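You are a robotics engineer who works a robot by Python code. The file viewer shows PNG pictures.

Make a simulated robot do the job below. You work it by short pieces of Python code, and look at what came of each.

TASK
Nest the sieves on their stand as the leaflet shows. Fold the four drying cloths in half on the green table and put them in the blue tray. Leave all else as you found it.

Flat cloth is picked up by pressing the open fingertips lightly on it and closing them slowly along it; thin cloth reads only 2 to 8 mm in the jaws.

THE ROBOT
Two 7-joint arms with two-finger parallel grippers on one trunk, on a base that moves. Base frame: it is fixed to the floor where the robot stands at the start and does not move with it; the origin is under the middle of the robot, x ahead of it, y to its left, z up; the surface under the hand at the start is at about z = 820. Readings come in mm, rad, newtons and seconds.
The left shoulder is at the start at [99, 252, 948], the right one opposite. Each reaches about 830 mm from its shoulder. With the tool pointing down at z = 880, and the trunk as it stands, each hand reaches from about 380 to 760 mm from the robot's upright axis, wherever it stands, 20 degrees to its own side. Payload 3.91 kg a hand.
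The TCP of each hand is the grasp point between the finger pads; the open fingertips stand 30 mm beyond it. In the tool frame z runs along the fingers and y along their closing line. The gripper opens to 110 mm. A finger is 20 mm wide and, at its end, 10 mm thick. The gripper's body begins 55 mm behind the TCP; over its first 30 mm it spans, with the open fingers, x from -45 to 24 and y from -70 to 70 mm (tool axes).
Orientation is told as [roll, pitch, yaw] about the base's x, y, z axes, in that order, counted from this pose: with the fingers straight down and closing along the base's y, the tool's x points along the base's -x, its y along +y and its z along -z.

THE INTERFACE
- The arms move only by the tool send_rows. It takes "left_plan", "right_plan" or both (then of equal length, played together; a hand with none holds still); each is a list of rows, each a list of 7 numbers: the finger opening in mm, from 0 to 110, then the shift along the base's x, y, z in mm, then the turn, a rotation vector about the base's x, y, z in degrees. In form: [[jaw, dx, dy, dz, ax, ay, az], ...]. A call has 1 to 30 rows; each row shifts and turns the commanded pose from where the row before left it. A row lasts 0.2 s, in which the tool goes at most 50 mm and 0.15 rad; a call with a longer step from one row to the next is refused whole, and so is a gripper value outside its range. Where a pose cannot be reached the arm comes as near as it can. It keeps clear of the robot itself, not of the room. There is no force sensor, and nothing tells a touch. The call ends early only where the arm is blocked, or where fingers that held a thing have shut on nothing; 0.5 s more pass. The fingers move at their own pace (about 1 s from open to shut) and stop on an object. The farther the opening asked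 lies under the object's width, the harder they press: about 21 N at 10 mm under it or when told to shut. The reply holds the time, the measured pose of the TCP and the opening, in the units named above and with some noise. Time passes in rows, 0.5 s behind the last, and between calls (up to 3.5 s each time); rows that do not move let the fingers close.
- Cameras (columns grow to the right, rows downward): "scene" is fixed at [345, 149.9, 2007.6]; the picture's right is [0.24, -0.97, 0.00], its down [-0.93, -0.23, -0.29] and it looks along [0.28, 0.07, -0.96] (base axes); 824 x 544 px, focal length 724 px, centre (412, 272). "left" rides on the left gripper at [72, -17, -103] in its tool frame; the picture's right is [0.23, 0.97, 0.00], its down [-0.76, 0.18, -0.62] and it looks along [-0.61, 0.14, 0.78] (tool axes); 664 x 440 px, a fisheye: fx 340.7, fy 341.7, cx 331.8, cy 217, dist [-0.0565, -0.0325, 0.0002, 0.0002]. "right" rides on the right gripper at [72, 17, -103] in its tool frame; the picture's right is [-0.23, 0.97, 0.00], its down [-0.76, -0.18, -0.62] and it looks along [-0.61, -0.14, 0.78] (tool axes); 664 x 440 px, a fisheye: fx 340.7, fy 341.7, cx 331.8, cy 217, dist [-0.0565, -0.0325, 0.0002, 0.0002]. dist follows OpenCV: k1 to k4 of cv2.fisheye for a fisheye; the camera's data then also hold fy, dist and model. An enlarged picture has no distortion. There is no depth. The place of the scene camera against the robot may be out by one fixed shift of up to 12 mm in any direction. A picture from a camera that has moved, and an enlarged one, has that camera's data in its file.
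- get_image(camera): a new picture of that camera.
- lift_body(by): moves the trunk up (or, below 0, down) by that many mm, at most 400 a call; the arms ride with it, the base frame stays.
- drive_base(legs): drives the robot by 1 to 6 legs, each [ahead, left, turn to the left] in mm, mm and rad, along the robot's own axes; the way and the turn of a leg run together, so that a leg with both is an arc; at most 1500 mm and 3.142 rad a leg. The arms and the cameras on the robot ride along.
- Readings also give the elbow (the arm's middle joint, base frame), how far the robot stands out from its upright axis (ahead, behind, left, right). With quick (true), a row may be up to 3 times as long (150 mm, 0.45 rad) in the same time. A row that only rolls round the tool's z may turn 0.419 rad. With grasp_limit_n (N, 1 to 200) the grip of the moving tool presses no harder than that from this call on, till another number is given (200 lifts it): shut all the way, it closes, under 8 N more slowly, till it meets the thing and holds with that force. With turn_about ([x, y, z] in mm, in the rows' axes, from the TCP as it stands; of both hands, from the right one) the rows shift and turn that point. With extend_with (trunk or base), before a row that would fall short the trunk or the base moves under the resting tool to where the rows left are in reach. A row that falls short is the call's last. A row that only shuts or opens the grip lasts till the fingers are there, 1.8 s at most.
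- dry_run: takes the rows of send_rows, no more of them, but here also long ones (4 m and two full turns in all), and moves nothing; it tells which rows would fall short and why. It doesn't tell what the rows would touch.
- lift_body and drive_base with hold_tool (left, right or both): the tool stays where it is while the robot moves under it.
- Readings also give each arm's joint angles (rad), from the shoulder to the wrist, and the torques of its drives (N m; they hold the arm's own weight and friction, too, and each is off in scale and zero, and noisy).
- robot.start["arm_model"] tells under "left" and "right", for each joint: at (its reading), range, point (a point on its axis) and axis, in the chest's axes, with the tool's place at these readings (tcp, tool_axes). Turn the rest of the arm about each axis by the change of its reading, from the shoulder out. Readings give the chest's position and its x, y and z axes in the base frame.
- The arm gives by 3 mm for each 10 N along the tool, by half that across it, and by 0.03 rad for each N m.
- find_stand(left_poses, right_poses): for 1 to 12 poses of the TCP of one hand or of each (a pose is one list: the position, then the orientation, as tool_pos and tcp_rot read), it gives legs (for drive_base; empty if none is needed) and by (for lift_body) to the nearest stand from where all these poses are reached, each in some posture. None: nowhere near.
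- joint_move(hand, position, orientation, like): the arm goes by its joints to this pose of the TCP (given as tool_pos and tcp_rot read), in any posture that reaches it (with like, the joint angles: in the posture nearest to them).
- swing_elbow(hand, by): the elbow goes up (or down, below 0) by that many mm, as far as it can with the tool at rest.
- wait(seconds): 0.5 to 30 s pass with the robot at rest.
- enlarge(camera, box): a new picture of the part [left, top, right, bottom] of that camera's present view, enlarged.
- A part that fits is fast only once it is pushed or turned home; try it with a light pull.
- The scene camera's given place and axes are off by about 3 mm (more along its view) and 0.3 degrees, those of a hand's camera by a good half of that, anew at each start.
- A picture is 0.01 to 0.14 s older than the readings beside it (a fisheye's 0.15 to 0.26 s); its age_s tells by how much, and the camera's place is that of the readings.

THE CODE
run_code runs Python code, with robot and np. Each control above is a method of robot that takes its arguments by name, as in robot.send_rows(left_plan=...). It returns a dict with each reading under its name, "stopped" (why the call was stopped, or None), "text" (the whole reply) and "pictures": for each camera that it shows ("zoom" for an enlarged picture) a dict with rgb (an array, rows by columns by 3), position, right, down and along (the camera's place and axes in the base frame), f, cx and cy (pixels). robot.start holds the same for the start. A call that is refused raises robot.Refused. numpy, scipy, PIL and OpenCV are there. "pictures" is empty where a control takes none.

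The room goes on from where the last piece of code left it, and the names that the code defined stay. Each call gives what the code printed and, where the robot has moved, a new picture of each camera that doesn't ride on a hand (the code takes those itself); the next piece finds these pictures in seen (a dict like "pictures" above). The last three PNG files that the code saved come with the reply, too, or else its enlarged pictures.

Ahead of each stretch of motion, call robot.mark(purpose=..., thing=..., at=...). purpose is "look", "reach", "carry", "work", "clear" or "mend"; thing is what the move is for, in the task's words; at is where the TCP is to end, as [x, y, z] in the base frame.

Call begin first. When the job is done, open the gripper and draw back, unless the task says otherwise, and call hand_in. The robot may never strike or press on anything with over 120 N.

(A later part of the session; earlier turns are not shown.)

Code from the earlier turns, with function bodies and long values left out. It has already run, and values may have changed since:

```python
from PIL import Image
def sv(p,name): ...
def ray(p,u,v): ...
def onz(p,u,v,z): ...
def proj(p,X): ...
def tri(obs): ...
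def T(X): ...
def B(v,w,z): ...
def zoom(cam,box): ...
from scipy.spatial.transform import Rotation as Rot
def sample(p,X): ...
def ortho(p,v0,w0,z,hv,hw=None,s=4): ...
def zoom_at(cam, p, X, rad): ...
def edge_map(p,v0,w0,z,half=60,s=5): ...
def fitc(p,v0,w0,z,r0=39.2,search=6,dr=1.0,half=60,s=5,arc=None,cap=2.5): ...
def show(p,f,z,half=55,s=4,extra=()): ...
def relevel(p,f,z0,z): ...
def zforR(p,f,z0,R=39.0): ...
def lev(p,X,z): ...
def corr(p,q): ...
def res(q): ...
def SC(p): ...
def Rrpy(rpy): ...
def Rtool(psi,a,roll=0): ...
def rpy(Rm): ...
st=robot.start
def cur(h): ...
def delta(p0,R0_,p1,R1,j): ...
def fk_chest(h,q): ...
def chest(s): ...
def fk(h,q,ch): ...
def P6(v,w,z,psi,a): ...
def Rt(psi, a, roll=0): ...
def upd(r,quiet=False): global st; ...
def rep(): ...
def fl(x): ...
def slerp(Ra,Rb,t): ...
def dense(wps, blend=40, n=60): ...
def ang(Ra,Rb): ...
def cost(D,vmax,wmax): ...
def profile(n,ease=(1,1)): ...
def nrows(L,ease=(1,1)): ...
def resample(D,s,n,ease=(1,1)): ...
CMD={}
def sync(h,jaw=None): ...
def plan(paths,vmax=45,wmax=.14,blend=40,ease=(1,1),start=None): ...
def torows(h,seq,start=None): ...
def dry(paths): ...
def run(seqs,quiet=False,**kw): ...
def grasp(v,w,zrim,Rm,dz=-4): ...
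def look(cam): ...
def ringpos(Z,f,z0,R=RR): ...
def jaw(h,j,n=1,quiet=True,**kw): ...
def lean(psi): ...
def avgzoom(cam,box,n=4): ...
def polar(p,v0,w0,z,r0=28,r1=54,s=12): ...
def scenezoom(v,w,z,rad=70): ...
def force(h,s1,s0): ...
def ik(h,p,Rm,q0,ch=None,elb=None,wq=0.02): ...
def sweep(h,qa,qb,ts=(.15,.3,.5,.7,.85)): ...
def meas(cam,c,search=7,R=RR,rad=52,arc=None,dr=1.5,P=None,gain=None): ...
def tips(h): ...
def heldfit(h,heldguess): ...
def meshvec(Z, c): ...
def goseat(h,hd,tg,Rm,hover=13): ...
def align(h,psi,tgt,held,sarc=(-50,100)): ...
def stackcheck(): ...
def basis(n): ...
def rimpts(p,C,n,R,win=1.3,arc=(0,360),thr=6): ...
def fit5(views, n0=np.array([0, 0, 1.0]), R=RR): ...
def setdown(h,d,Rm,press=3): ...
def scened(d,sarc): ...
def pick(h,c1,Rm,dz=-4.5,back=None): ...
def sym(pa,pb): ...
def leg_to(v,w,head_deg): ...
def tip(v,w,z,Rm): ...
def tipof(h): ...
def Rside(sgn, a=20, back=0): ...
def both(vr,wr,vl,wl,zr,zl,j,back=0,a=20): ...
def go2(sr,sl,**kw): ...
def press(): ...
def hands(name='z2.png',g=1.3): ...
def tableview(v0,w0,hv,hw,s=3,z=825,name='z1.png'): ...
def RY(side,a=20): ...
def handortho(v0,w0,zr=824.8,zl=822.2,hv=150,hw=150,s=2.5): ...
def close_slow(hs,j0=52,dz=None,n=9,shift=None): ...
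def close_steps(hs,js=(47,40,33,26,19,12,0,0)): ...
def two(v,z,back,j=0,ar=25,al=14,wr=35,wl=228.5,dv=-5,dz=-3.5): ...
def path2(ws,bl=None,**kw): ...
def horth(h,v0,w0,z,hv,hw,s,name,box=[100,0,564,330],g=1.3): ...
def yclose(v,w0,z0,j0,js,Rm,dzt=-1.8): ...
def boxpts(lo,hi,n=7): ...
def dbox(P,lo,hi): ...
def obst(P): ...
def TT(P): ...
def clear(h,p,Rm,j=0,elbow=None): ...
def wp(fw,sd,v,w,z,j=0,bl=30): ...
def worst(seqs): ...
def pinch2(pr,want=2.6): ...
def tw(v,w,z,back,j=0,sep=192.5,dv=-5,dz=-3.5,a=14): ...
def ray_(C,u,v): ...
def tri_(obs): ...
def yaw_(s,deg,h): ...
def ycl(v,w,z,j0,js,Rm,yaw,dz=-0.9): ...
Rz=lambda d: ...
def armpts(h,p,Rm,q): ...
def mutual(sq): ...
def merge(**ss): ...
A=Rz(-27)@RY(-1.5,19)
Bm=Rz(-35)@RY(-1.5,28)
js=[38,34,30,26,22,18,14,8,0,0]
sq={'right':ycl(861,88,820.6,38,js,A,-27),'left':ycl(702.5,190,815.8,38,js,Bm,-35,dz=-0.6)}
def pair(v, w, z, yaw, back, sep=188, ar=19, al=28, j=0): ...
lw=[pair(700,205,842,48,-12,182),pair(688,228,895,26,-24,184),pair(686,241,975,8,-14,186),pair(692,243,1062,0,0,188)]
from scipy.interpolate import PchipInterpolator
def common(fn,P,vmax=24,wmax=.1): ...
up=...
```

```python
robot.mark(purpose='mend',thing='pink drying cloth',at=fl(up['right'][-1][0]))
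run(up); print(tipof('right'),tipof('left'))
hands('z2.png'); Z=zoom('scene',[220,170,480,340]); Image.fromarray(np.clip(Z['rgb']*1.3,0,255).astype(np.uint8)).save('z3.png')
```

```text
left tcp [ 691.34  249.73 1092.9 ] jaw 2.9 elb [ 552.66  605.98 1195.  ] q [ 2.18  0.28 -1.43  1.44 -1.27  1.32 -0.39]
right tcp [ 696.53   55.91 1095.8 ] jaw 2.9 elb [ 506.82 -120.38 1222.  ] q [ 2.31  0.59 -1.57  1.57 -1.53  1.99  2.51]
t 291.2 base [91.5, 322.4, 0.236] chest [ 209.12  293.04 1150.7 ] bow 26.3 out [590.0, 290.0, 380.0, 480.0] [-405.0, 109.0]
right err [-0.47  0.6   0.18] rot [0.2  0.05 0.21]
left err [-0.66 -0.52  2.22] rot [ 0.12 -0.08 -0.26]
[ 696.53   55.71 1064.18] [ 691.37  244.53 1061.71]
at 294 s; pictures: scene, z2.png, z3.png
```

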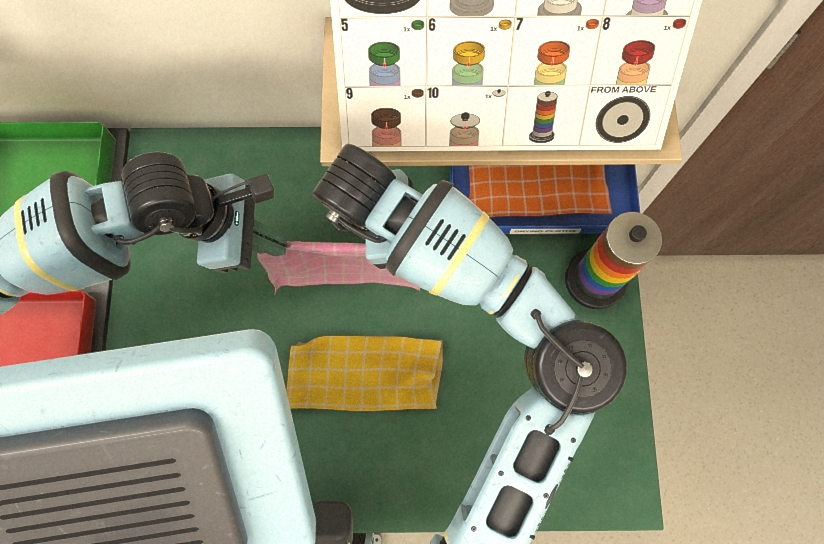

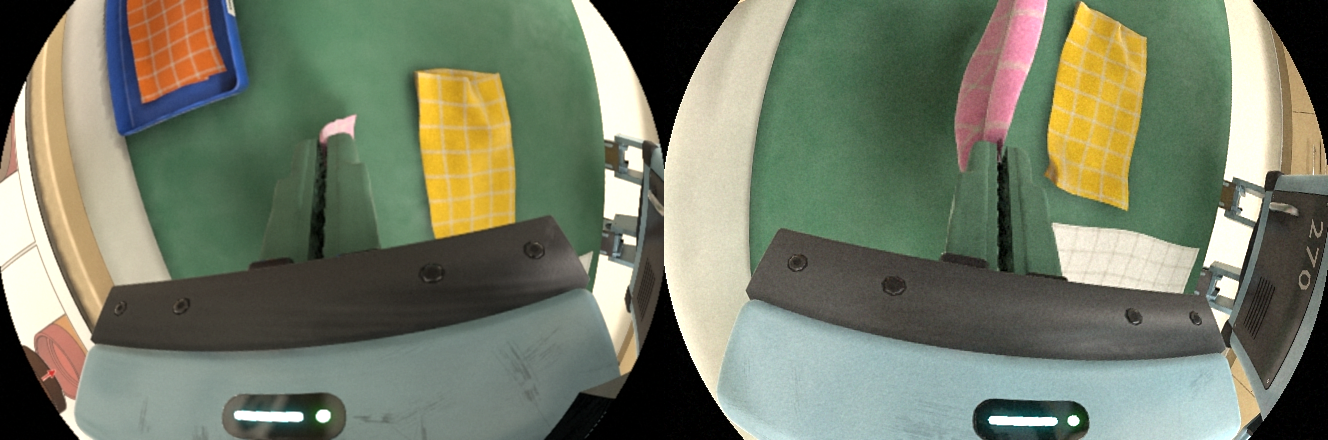

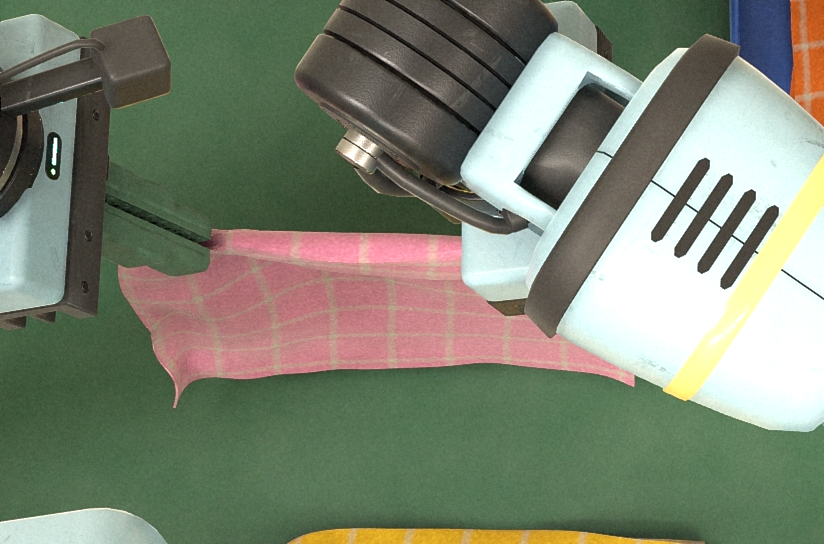

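```python
lay=common(pair,[(692,243,1062,0,0,188),(714,243,1038,0,-20,188),(762,243,1008,0,-47,188),(830,243,972,0,-59,188),(890,243,940,0,-58,188),(942,243,910,0,-54,188)],vmax=22,wmax=.11)
print(len(lay['right']),dry(lay),mutual(lay)); worst(lay)
```

```text
18 every row is in reach [52, 52, 51, 51, 51, 50, 50, 50, 50, 49, 49, 49, 49, 49, 49, 49, 49, 49]
right {'shelf': (27, 'body'), 'brk': (25, 'body'), 'tray': (60, 'fing'), 'stack': (155, 'fore'), 'floor': (70, 'body')}
left {'shelf': (68, 'cam'), 'brk': (84, 'cam'), 'tray': (240, 'fing'), 'stack': (422, 'cam'), 'floor': (64, 'body')}
at 295 s; pictures: scene
```

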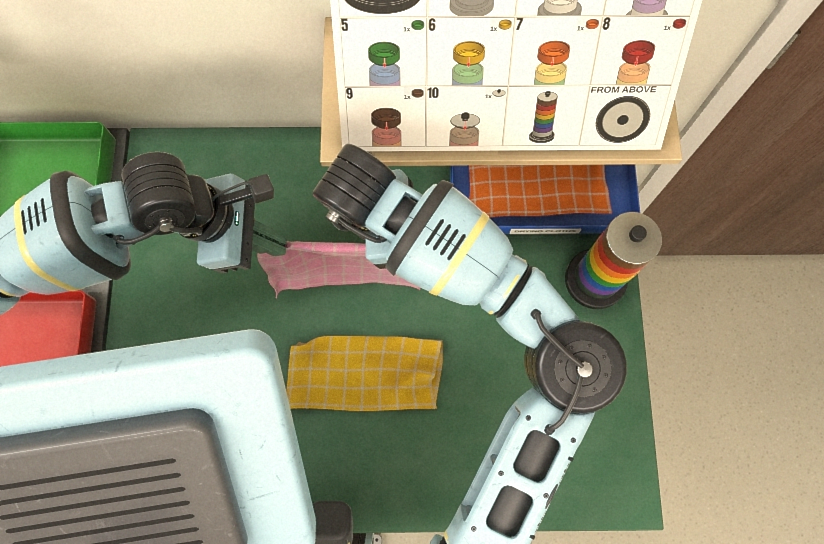

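```python
for z,b,ar,al in ((955,-66,19,28),(958,-70,10,22),(958,-70,0,14),(965,-74,0,14)):
    f=lambda v,w,z,yaw,back,sep,ar,al:pair(v,w,z,yaw,back,sep,ar,al)
    lay=common(f,[(692,243,1062,0,0,188,19,28),(714,243,1040,0,-20,188,19,28),(762,243,1012,0,-48,188,(19*2+ar)/3,(28*2+al)/3),(835,243,985,0,-64,188,(19+ar*2)/3,(28+al*2)/3),(945,243,z,0,b,188,ar,al)],vmax=22,wmax=.11)
    print(z,b,ar,len(lay['right']),dry(lay),min(mutual(lay))); worst(lay)
```

```text
955 -66 19 18 every row is in reach 49
right {'shelf': (26, 'body'), 'brk': (7, 'body'), 'tray': (87, 'body'), 'stack': (155, 'fore'), 'floor': (95, 'body')}
left {'shelf': (62, 'cam'), 'brk': (93, 'cam'), 'tray': (250, 'fing'), 'stack': (422, 'cam'), 'floor': (91, 'body')}
958 -70 10 18 left hand would fall short: row 15, 16 (row 15: joint 5 at its end (1 is at the shoulder); short by 20.0 mm and 0.017 rad; another posture of the arm reaches the last pose; with extend_with the robot looks for a place from which the rows are in reach)
right hand would fall short: row 14, 16 (row 14: joint 5, 7 at its end (1 is at the shoulder); short by 11.0 mm and 0.035 rad; another posture of the arm reaches the last pose; with extend_with the robot looks for a place from which the rows are in reach) 51
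right {'shelf': (27, 'body'), 'brk': (14, 'body'), 'tray': (73, 'body'), 'stack': (147, 'fore'), 'floor': (95, 'body')}
left {'shelf': (64, 'cam'), 'brk': (87, 'cam'), 'tray': (241, 'cam'), 'stack': (409, 'cam'), 'floor': (91, 'body')}
958 -70 0 18 right hand would fall short: row 15 (row 15: joint 5, 7 at its end (1 is at the shoulder); short by 21.0 mm and 0.035 rad; another posture of the arm reaches the last pose; with extend_with the robot looks for a place from which the rows are in reach) 51
right {'shelf': (27, 'body'), 'brk': (27, 'body'), 'tray': (63, 'body'), 'stack': (132, 'fore'), 'floor': (97, 'body')}
left {'shelf': (61, 'cam'), 'brk': (72, 'cam'), 'tray': (223, 'cam'), 'stack': (393, 'cam'), 'floor': (94, 'body')}
965 -74 0 18 right hand would fall short: row 14, 15, 17 (row 14: joint 5, 7 at its end (1 is at the shoulder); short by 11.0 mm and 0.035 rad; another posture of the arm reaches the last pose; with extend_with the robot looks for a place from which the rows are in reach) 51
right {'shelf': (27, 'body'), 'brk': (29, 'body'), 'tray': (63, 'body'), 'stack': (132, 'fore'), 'floor': (97, 'body')}
left {'shelf': (64, 'cam'), 'brk': (78, 'cam'), 'tray': (221, 'cam'), 'stack': (393, 'cam'), 'floor': (95, 'body')}
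at 295 s; pictures: scene
```

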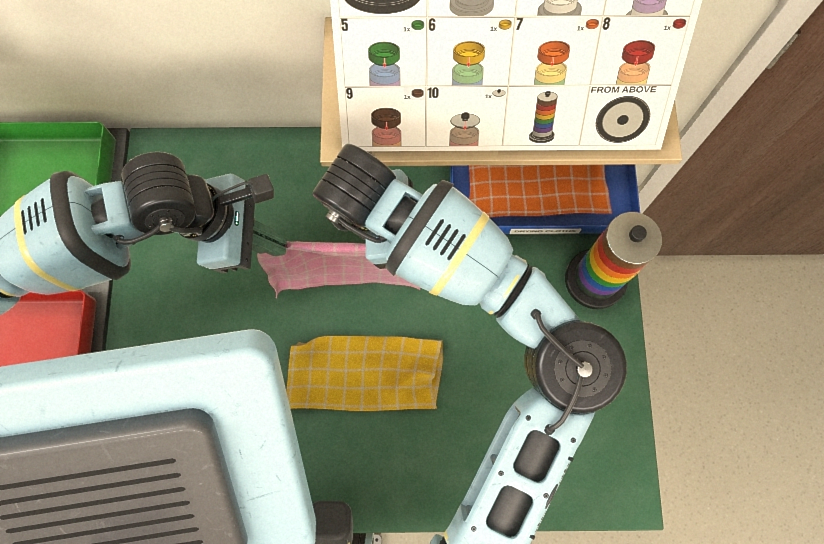

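```python
res_={}
for v,z,b,ar,al in ((965,925,-58,19,28),(962,930,-60,12,24),(955,940,-61,10,24),(965,935,-60,6,20)):
    lay=common(f,[(692,243,1062,0,0,188,19,28),(714,243,1040,0,-20,188,19,28),(762,243,1010,0,-46,188,(19*2+ar)/3,(28*2+al)/3),(835,243,974,0,-58,188,(19+ar*2)/3,(28+al*2)/3),(900,243,948,0,b,188,ar,al),(v,243,z,0,b,188,ar,al)],vmax=22,wmax=.11)
    res_[(v,z)]=lay; print(v,z,b,ar,len(lay['right']),dry(lay)[:200],min(mutual(lay))); worst(lay)
```

```text
965 925 -58 19 19 every row is in reach 49
right {'shelf': (23, 'wrist'), 'brk': (9, 'body'), 'tray': (70, 'fing'), 'stack': (156, 'fore'), 'floor': (78, 'body')}
left {'shelf': (59, 'cam'), 'brk': (73, 'cam'), 'tray': (242, 'fing'), 'stack': (422, 'cam'), 'floor': (73, 'body')}
962 930 -60 12 19 every row is in reach 51
right {'shelf': (26, 'wrist'), 'brk': (11, 'body'), 'tray': (69, 'body'), 'stack': (149, 'fore'), 'floor': (83, 'body')}
left {'shelf': (60, 'cam'), 'brk': (67, 'cam'), 'tray': (243, 'fing'), 'stack': (413, 'cam'), 'floor': (78, 'body')}
955 940 -61 10 18 every row is in reach 51
right {'shelf': (21, 'wrist'), 'brk': (9, 'body'), 'tray': (73, 'body'), 'stack': (147, 'fore'), 'floor': (92, 'body')}
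left {'shelf': (62, 'cam'), 'brk': (71, 'cam'), 'tray': (245, 'fing'), 'stack': (413, 'cam'), 'floor': (86, 'body')}
965 935 -60 6 19 every row is in reach 51
right {'shelf': (19, 'wrist'), 'brk': (13, 'body'), 'tray': (66, 'body'), 'stack': (142, 'fore'), 'floor': (91, 'body')}
left {'shelf': (55, 'cam'), 'brk': (55, 'cam'), 'tray': (236, 'cam'), 'stack': (404, 'cam'), 'floor': (85, 'body')}
at 295 s; pictures: scene
```

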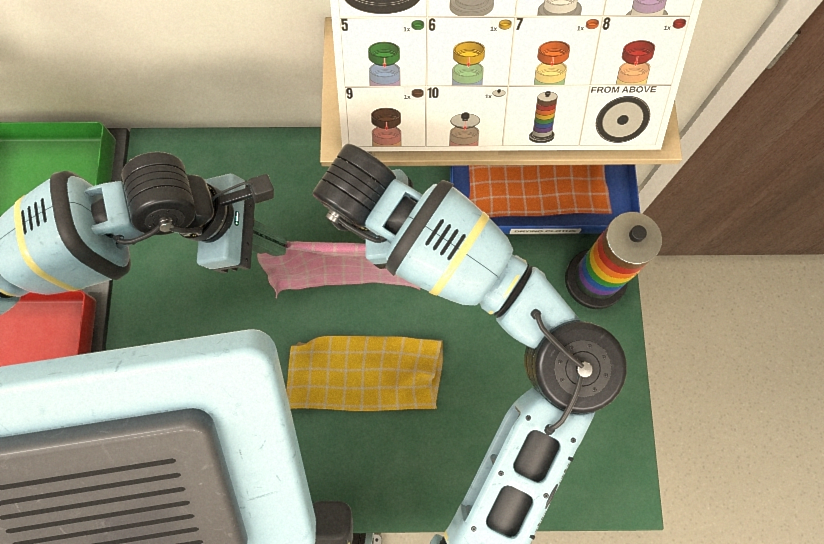

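```python
ar,al=13,25
lay=common(f,[(692,243,1062,0,0,188,19,28),(714,243,1040,0,-20,188,19,28),(763,243,1010,-1,-46,188,17,27),(838,243,972,-2,-58,188,15,26),(905,243,942,-3,-61,188,ar,al),(970,243,918,-4,-61,188,ar,al)],vmax=22,wmax=.11)
t=dry(lay); print(len(lay['right']),t,min(mutual(lay))); worst(lay)
cl=min(min(v[0] for v in clear('right',*s)[1].values()) for s in lay['right']); print(cl)
assert 'every row' in t and cl>=18
robot.mark(purpose='work',thing='pink drying cloth',at=fl(lay['right'][-1][0]))
run(lay); print(tipof('right'),tipof('left'))
hands('z2.png'); tableview(850,150,130,200,s=3,name='z3.png');
```

```text
19 every row is in reach 51
right {'shelf': (27, 'body'), 'brk': (24, 'body'), 'tray': (64, 'fing'), 'stack': (152, 'fore'), 'floor': (69, 'body')}
left {'shelf': (67, 'cam'), 'brk': (79, 'cam'), 'tray': (241, 'fing'), 'stack': (421, 'cam'), 'floor': (63, 'body')}
24
left tcp [942.31 251.08 933.  ] jaw 2.7 elb [ 558.79  513.81 1109.  ] q [ 1.96 -0.01 -1.99  0.74 -2.14  0.2  -0.43]
right tcp [933.22  54.92 935.4 ] jaw 2.9 elb [ 532.57  -75.04 1081.1 ] q [ 1.84  0.44 -1.6   1.18 -2.79  1.05  2.94]
t 298.8 base [91.5, 322.4, 0.236] chest [ 208.93  293.09 1151.3 ] bow 26.2 out [810.0, 290.0, 320.0, 430.0] [-405.0, 109.0]
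right err [-0.99  0.53  0.14] rot [ 0.07 -0.08  0.05]
left err [-0.53  0.56  2.27] rot [0.05 0.12 0.07]
[960.92  56.03 920.19] [969.45 245.61 917.71]
at 299 s; pictures: scene, z2.png, z3.png
```

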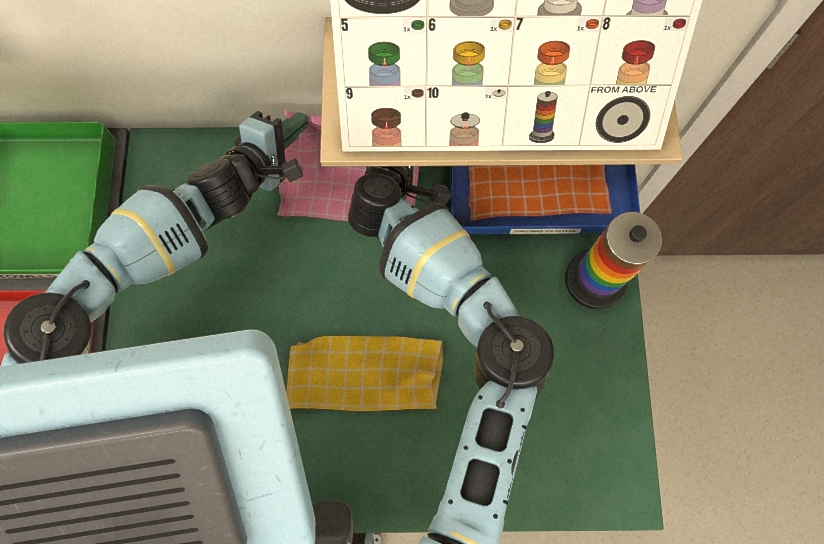

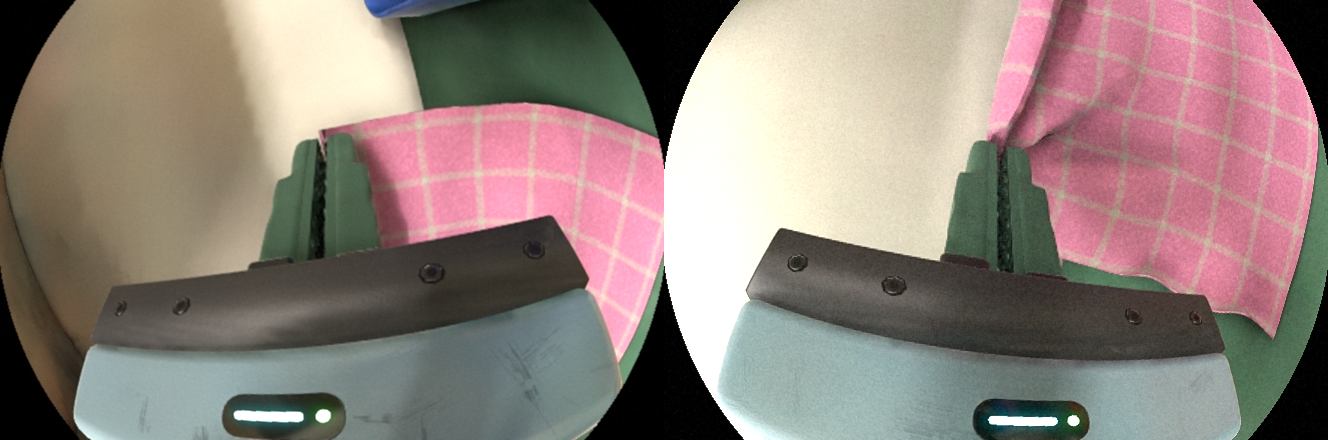

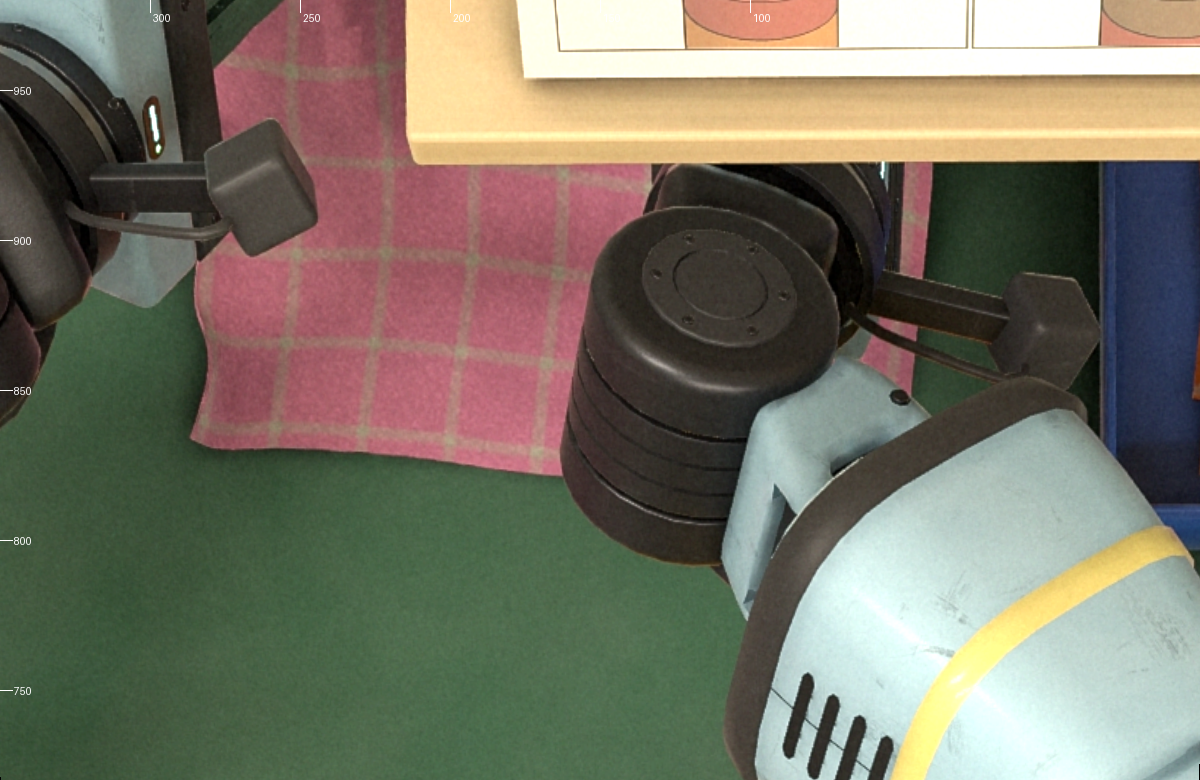

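```python
fb=common(f,[(970,243,918,-4,-61,188,13,25),(968,245,898,-4,-55,188,14,25),(938,249,886,-4,-46,188,15,26),(892,254,864,-4.5,-33,188,17,27),(856,256,832,-4.5,-14,188,19,28)],vmax=15,wmax=.1)
t=dry(fb); print(len(fb['right']),t,min(mutual(fb))); worst(fb)
cl=min(min(v[0] for v in clear('right',*s)[1].values()) for s in fb['right']); print(cl)
assert 'every row' in t and cl>=17
robot.mark(purpose='work',thing='pink drying cloth',at=fl(fb['right'][-1][0]))
run(fb); print(tipof('right'),tipof('left'))
hands('z2.png'); tableview(850,150,130,200,s=3,name='z3.png');
```

```text
11 every row is in reach 51
right {'shelf': (21, 'wrist'), 'brk': (26, 'body'), 'tray': (55, 'fing'), 'stack': (167, 'fore'), 'floor': (58, 'body')}
left {'shelf': (92, 'cam'), 'brk': (80, 'cam'), 'tray': (240, 'fing'), 'stack': (439, 'cam'), 'floor': (48, 'body')}
21
left tcp [848.44 263.5  862.1 ] jaw 2.7 elb [ 556.81  509.97 1093.  ] q [ 1.9  -0.01 -1.8   0.62 -1.09  0.91 -1.24]
right tcp [837.87  69.66 864.8 ] jaw 2.9 elb [ 545.43  -35.98 1082.  ] q [ 1.84  0.32 -1.55  1.   -2.1   1.51  2.41]
t 301.7 base [91.5, 322.4, 0.236] chest [ 209.    292.97 1150.8 ] bow 26.3 out [740.0, 290.0, 310.0, 390.0] [-405.0, 109.0]
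right err [-0.78  0.17  0.12] rot [0.2  0.01 0.13]
left err [-0.45 -0.33  2.34] rot [-0.    0.06  0.03]
[845.5   68.87 834.12] [855.52 257.67 831.83]
at 302 s; pictures: scene, z2.png, z3.png
```

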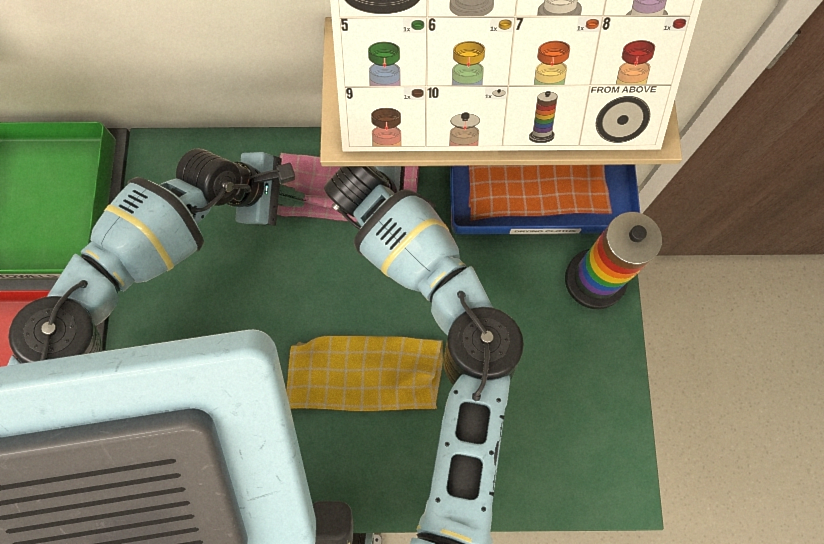

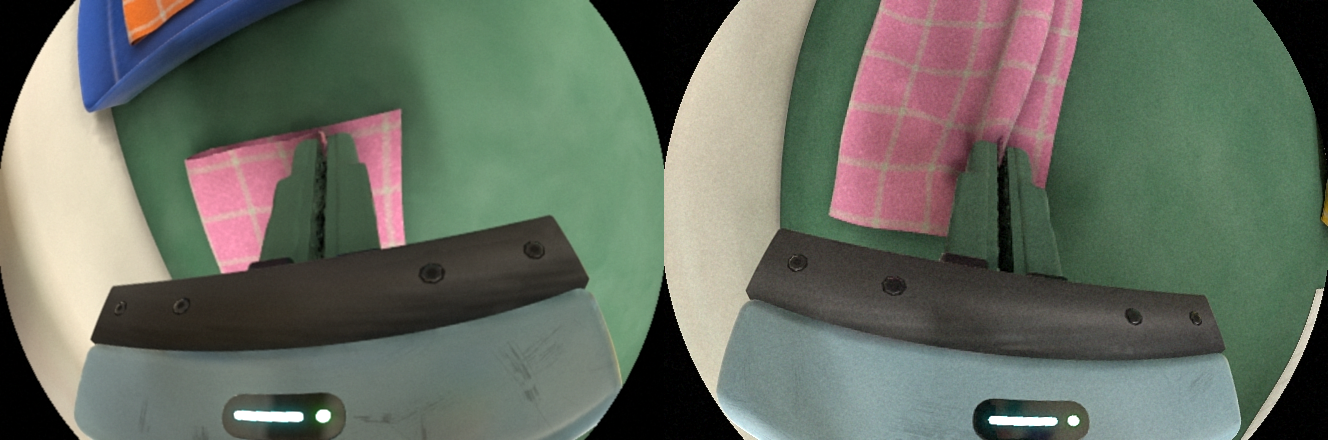

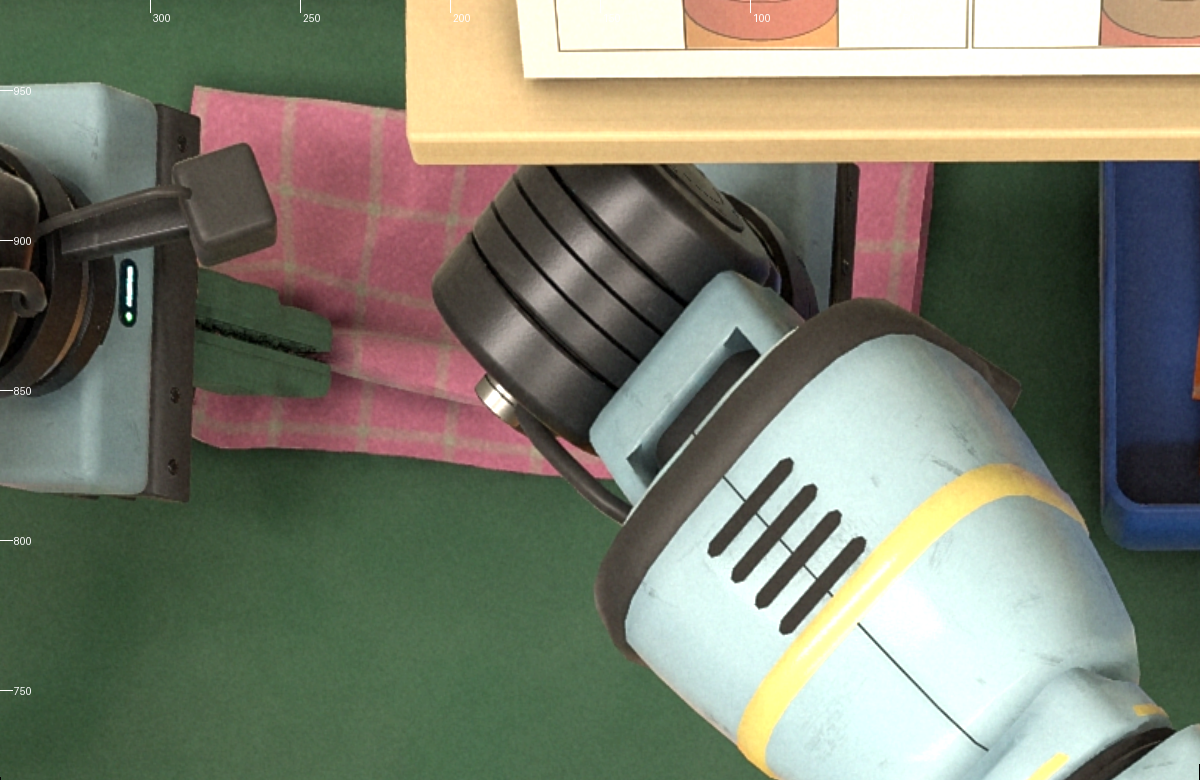

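```python
op=[pair(856-dv,256+dv*.08,832+dz,-4.5,-14,188,19,28,j) for dv,dz,j in ((9,1,16),(21,2,34))]
op={'right':[o[0] for o in op],'left':[o[1] for o in op]}
u=pair(822,258,860,-4.5,-26,188,22,26,40)
Rh=Rz(-4)@RY(0,34); Rm2=slerp(u[0][1],Rh,.5); Rl2=RY(0,20); Bmid=slerp(u[1][1],Rl2,.45)
sr=plan({'right':[u[0]+(8,),(tip(835,64,866,Rm2),Rm2,46,15),(tip(862,58,860,Rh),Rh,52,0)]},vmax=30,wmax=.14,start={'right':op['right'][-1]})['right']
sl=plan({'left':[u[1]+(10,),(tip(730,275,895,Bmid),Bmid,46,50),(tip(545,238,872,Rl2),Rl2,52,0)]},vmax=36,wmax=.14,start={'left':op['left'][-1]})['left']
sq=merge(right=op['right']+list(sr),left=op['left']+list(sl)); t=dry(sq); m=mutual(sq); print(len(sr),len(sl),t,m); worst(sq)
```

```text
15 16 every row is in reach [51, 51, 47, 39, 31, 28, 29, 32, 39, 47, 57, 69, 84, 103, 125, 146, 160, 165]
right {'shelf': (25, 'wrist'), 'brk': (55, 'wrist'), 'tray': (30, 'fing'), 'stack': (141, 'fore'), 'floor': (59, 'body')}
left {'shelf': (88, 'cam'), 'brk': (111, 'cam'), 'tray': (249, 'fing'), 'stack': (415, 'body'), 'floor': (49, 'body')}
at 302 s; pictures: scene
```

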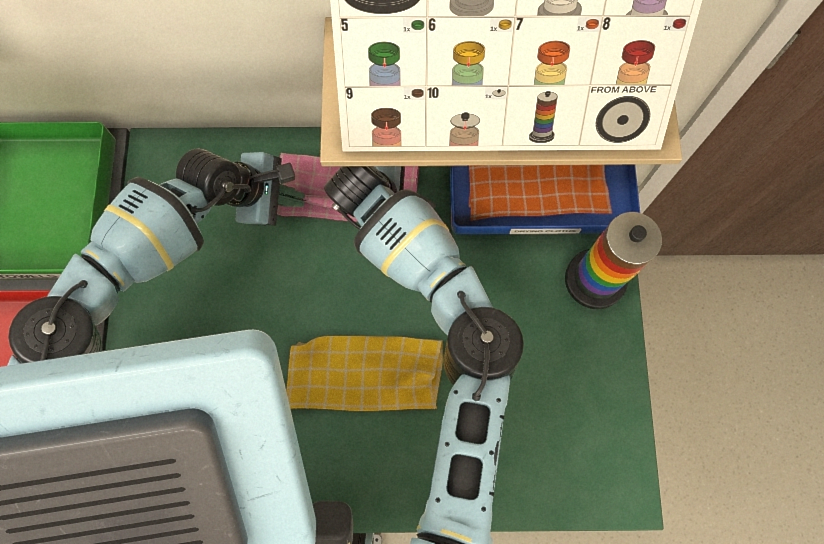

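```python
first={h:(CMD[h][0],CMD[h][1],14) for h in CMD}
o1=pair(845,257,833,-4.5,-14,188,19,28,26)
sq=merge(right=[first['right'],o1[0],op['right'][1]]+list(sr),left=[first['left'],o1[1],op['left'][1]]+list(sl)); t=dry(sq); assert 'every row' in t
robot.mark(purpose='clear',thing='pink drying cloth',at=fl(sq['right'][-1][0]))
run(sq); print(tipof('right'),tipof('left'))
hands('z2.png'); horth('right',880,90,827,100,120,4,'z1.png'); tableview(850,150,130,200,s=3,name='z3.png');
```

```text
left tcp [544.32 238.42 905.7 ] jaw 52.9 elb [ 550.33  504.57 1221.  ] q [ 2.3  -0.03 -1.97  1.98 -1.81  1.25  2.08]
right tcp [852.84  58.54 891.3 ] jaw 51.0 elb [ 516.53 -123.61 1130.2 ] q [ 2.01  0.6  -1.83  1.39 -2.07  0.95  1.09]
t 306.3 base [91.5, 322.4, 0.236] chest [ 209.02  293.07 1151.3 ] bow 26.2 out [720.0, 290.0, 310.0, 490.0] [-405.0, 109.0]
right err [-0.7  -0.05  0.84] rot [0.33 0.02 0.21]
left err [0.18 0.42 2.09] rot [ 0.03 -0.11  0.29]
[861.33  58.15 860.84] [545.24 238.43 874.09]
at 306 s; pictures: scene, z2.png, z1.png, z3.png
```

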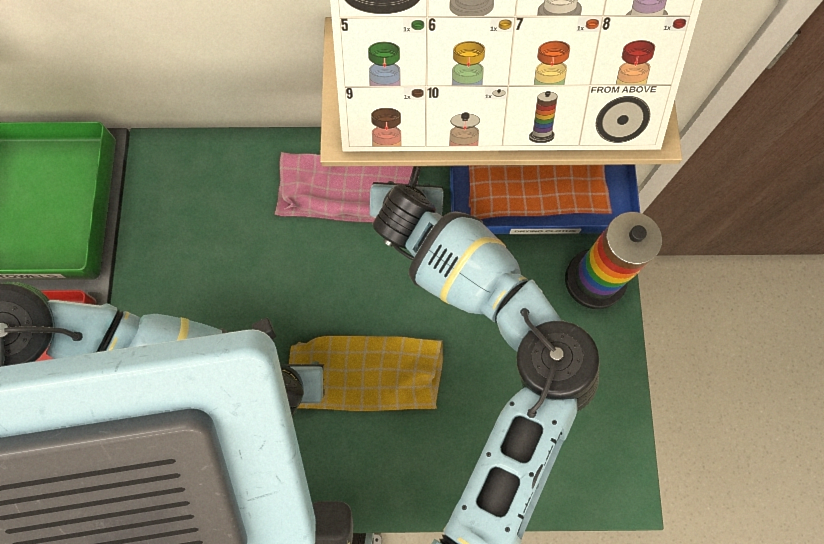

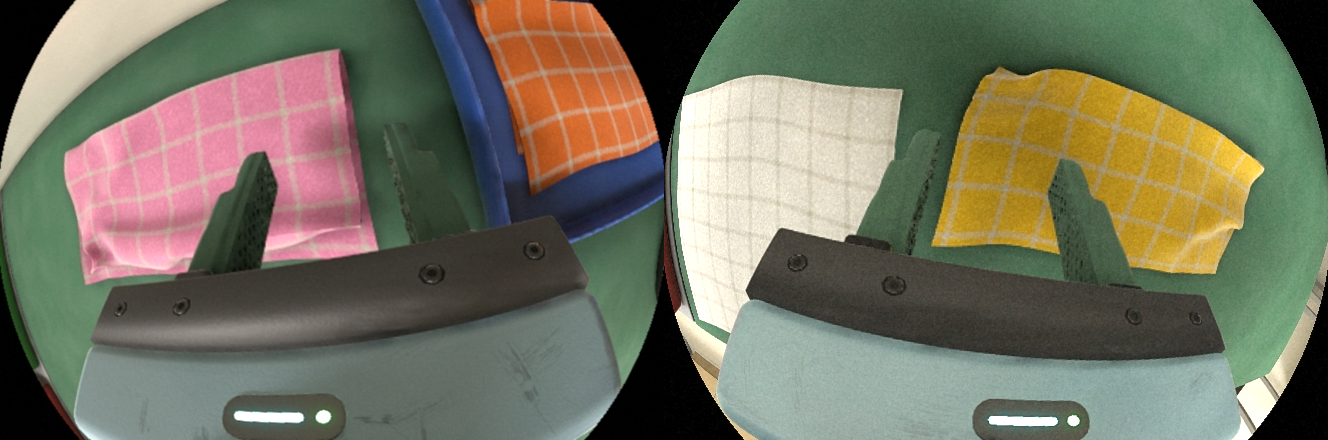

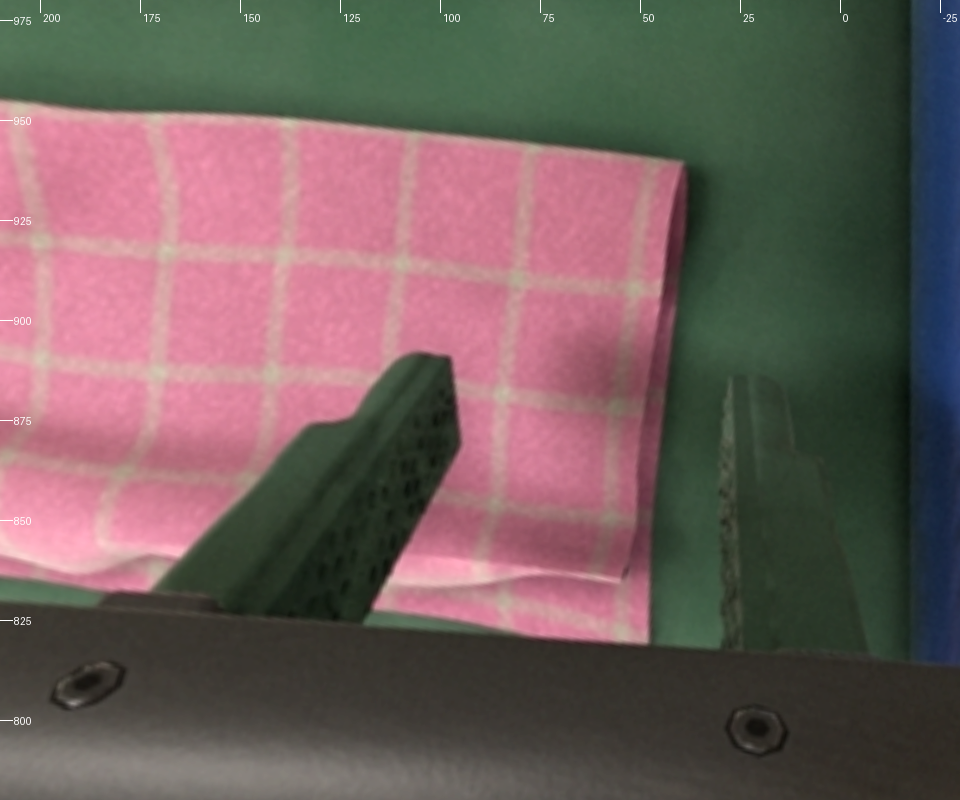

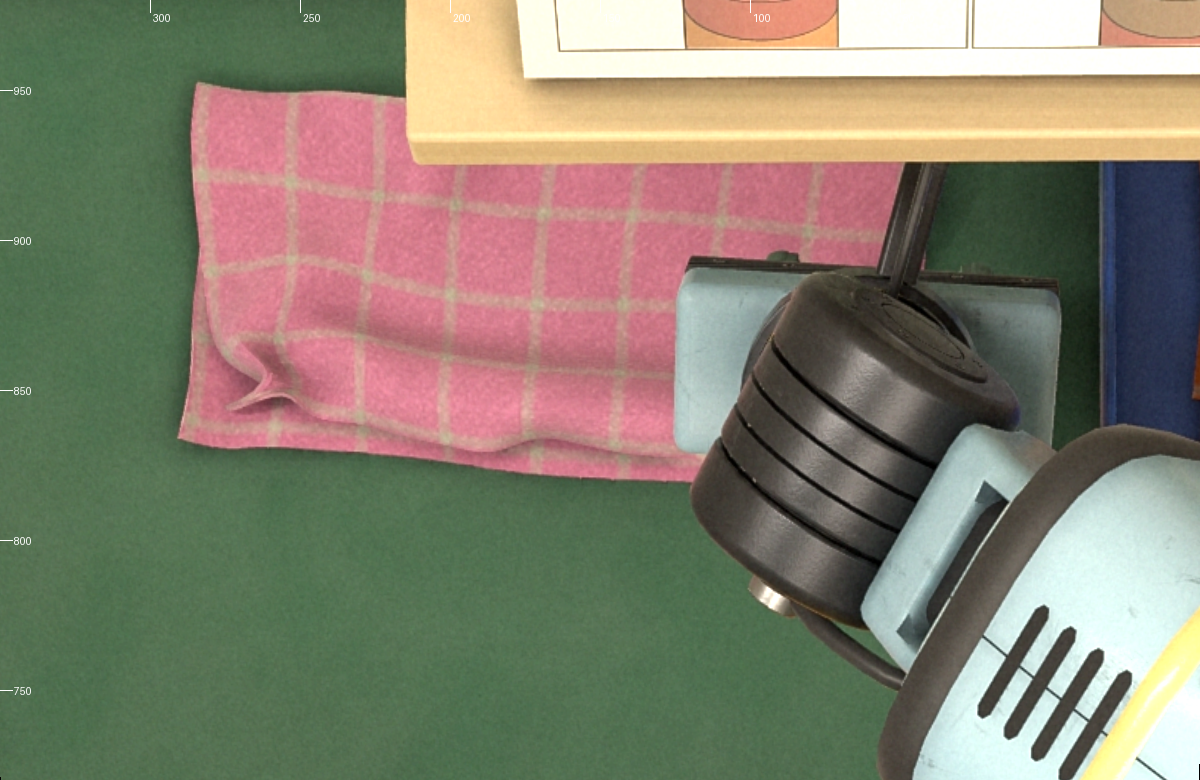

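```python
Ry=Rz(-4)@RY(-4.5,22); R1=Rz(-4)@RY(-3,26); s_free=st
sq=plan({'right':[(tip(872,65.5,838,R1),R1,54,8),(tip(872,65.5,822,Ry),Ry,54,0)]},vmax=12,wmax=.08); worst(sq)
robot.mark(purpose='reach',thing='pink drying cloth',at=fl(sq['right'][-1][0]))
run(sq,quiet=True); pr=cur('right')[0][2]-CMD['right'][0][2]; print(tipof('right'),'pressed',pr)
im0=look('right')['rgb']
assert 0.8<pr<3.5
run({'right':ycl(872,65.5,822,54,[50,46,42,38,34,30,26,22,18,14,8,0,0],Ry,-4,dz=-1.2)}); print(tipof('right'))
Image.fromarray(np.clip(np.hstack([im0,look('right')['rgb']])*1.3,0,255).astype(np.uint8)).save('z2.png'); horth('right',880,90,827,100,120,4,'z1.png');
```

```text
right {'shelf': (25, 'wrist'), 'brk': (63, 'cam'), 'tray': (14, 'body'), 'stack': (141, 'fore'), 'floor': (56, 'body')}
[871.5   65.46 824.24] pressed 2.2357122516758636
left tcp [543.64 238.18 905.7 ] jaw 52.9 elb [ 550.28  504.38 1221.2 ] q [ 2.3  -0.03 -1.97  1.98 -1.81  1.25  2.08]
right tcp [870.49  81.57 854.4 ] jaw 6.1 elb [ 537.41  -72.11 1103.1 ] q [ 1.92  0.43 -1.75  1.04 -1.76  0.99  0.78]
t 310.6 base [91.5, 322.3, 0.236] chest [ 208.44  292.8  1151.3 ] bow 26.2 out [760.0, 290.0, 310.0, 440.0] [-405.0, 109.0]
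right err [-0.71 -0.65  2.14] rot [-0.06  0.15 -0.22]
[872.54  83.89 822.93]
at 311 s; pictures: scene, z2.png, z1.png
```

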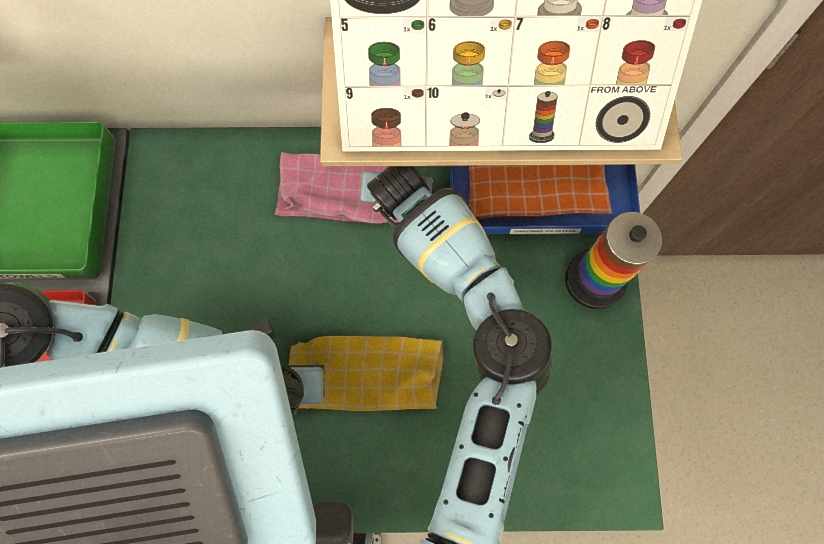

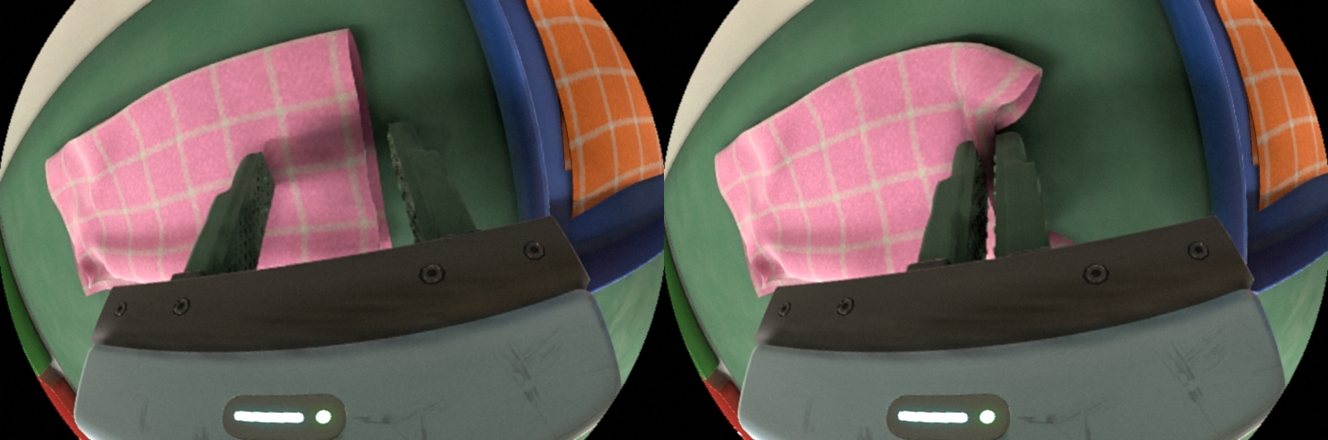

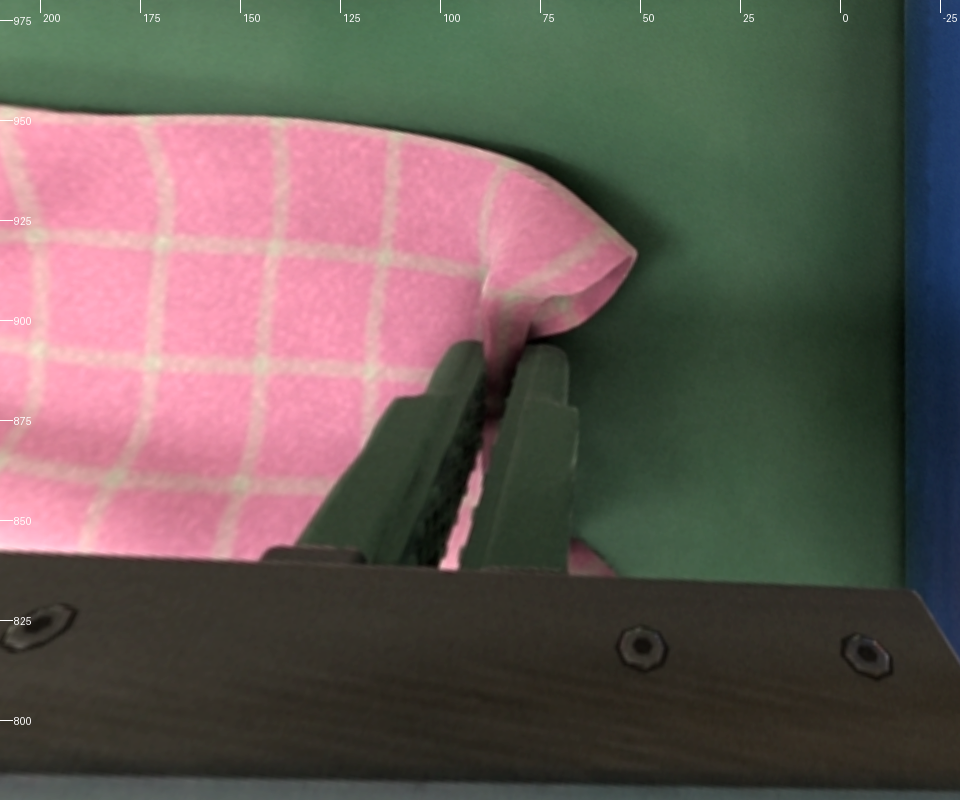

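```python
ws=[wp(34,12,876,72,862,bl=15),wp(40,30,882,42,900,bl=0)]
sq=plan({'right':ws},vmax=18,wmax=.1); t=dry(sq); worst(sq); assert 'every row' in t
robot.mark(purpose='carry',thing='pink drying cloth',at=fl(wp(27,38,899,-250,860)[0]))
run(sq); print(tipof('right'))
hands('z2.png'); Z=zoom('scene',[270,140,490,260]); Image.fromarray(np.clip(Z['rgb']*1.4,0,255).astype(np.uint8)).save('z1.png')
```

```text
right {'shelf': (24, 'wrist'), 'brk': (23, 'cam'), 'tray': (30, 'body'), 'stack': (158, 'fore'), 'floor': (60, 'body')}
left tcp [544.12 238.47 905.7 ] jaw 52.9 elb [ 550.91  505.66 1221.  ] q [ 2.31 -0.03 -1.96  1.99 -1.8   1.25  2.08]
right tcp [869.6   57.58 925.8 ] jaw 5.6 elb [ 539.95  -69.75 1162.  ] q [ 2.14  0.41 -2.04  1.35 -2.28  1.2   1.04]
t 312.9 base [91.5, 322.4, 0.236] chest [ 209.17  293.24 1150.  ] bow 26.4 out [730.0, 290.0, 310.0, 440.0] [-405.0, 109.0]
right err [-0.78  0.88  0.33] rot [ 0.05 -0.08 -0.25]
[881.2   42.84 900.34]
at 313 s; pictures: scene, z2.png, z1.png
```

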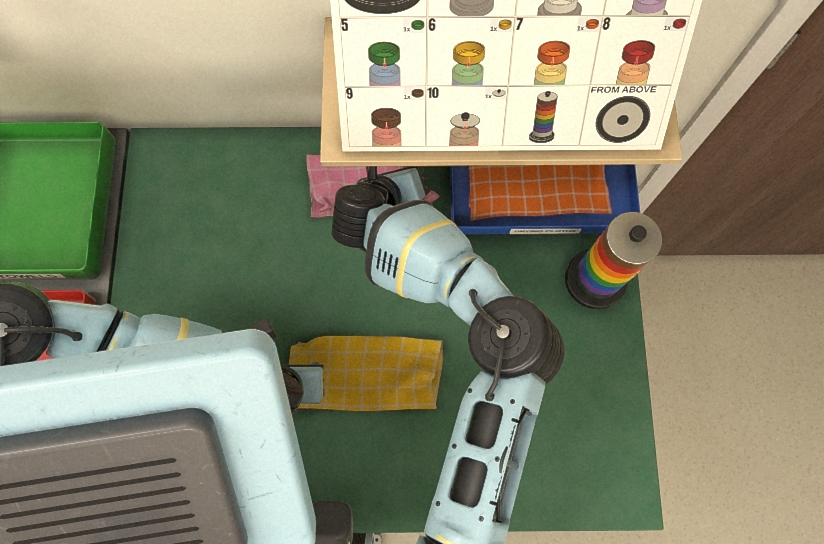

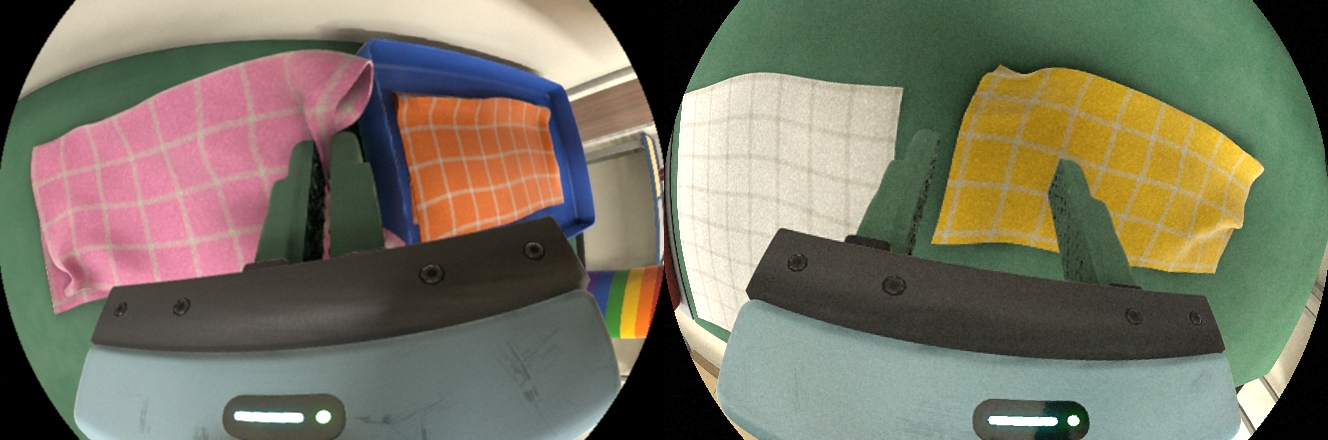

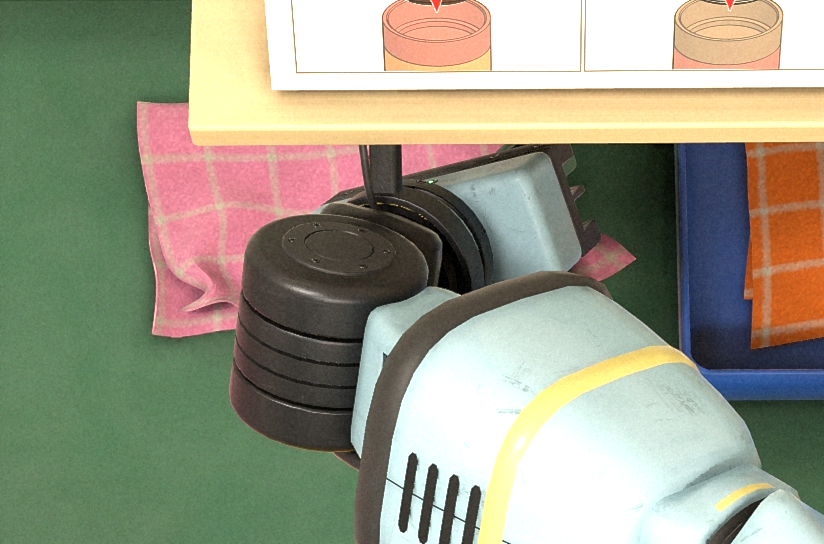

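```python
ws=[wp(40,39,890,-35,914),wp(37,40,897,-130,908),wp(32,40,899,-195,891),wp(27,38,897,-253,858,bl=0)]
sq=plan({'right':ws},vmax=20,wmax=.1); t=dry(sq); worst(sq); assert 'every row' in t
run(sq); print(tipof('right'))
hands('z2.png'); tableview(850,-150,130,220,s=3,name='z3.png'); horth('right',890,-150,835,110,170,3,'z1.png',box=[0,40,420,440]);
```

```text
right {'shelf': (21, 'wrist'), 'brk': (23, 'cam'), 'tray': (14, 'body'), 'stack': (33, 'fore'), 'floor': (36, 'body')}
left tcp [544.22 238.45 905.6 ] jaw 52.9 elb [ 550.91  505.66 1221.  ] q [ 2.31 -0.03 -1.97  1.99 -1.8   1.25  2.08]
right tcp [ 891.78 -233.67  882.9 ] jaw 5.5 elb [ 513.63 -126.18 1117.  ] q [ 1.99  0.6  -2.06  0.75 -2.05  0.89  0.37]
t 316.7 base [91.5, 322.4, 0.236] chest [ 209.41  293.38 1150.6 ] bow 26.3 out [770.0, 290.0, 310.0, 550.0] [-405.0, 109.0]
right err [-0.51  0.07  0.26] rot [0.01 0.07 0.02]
[ 896.47 -252.91  858.24]
at 317 s; pictures: scene, z2.png, z3.png, z1.png
```

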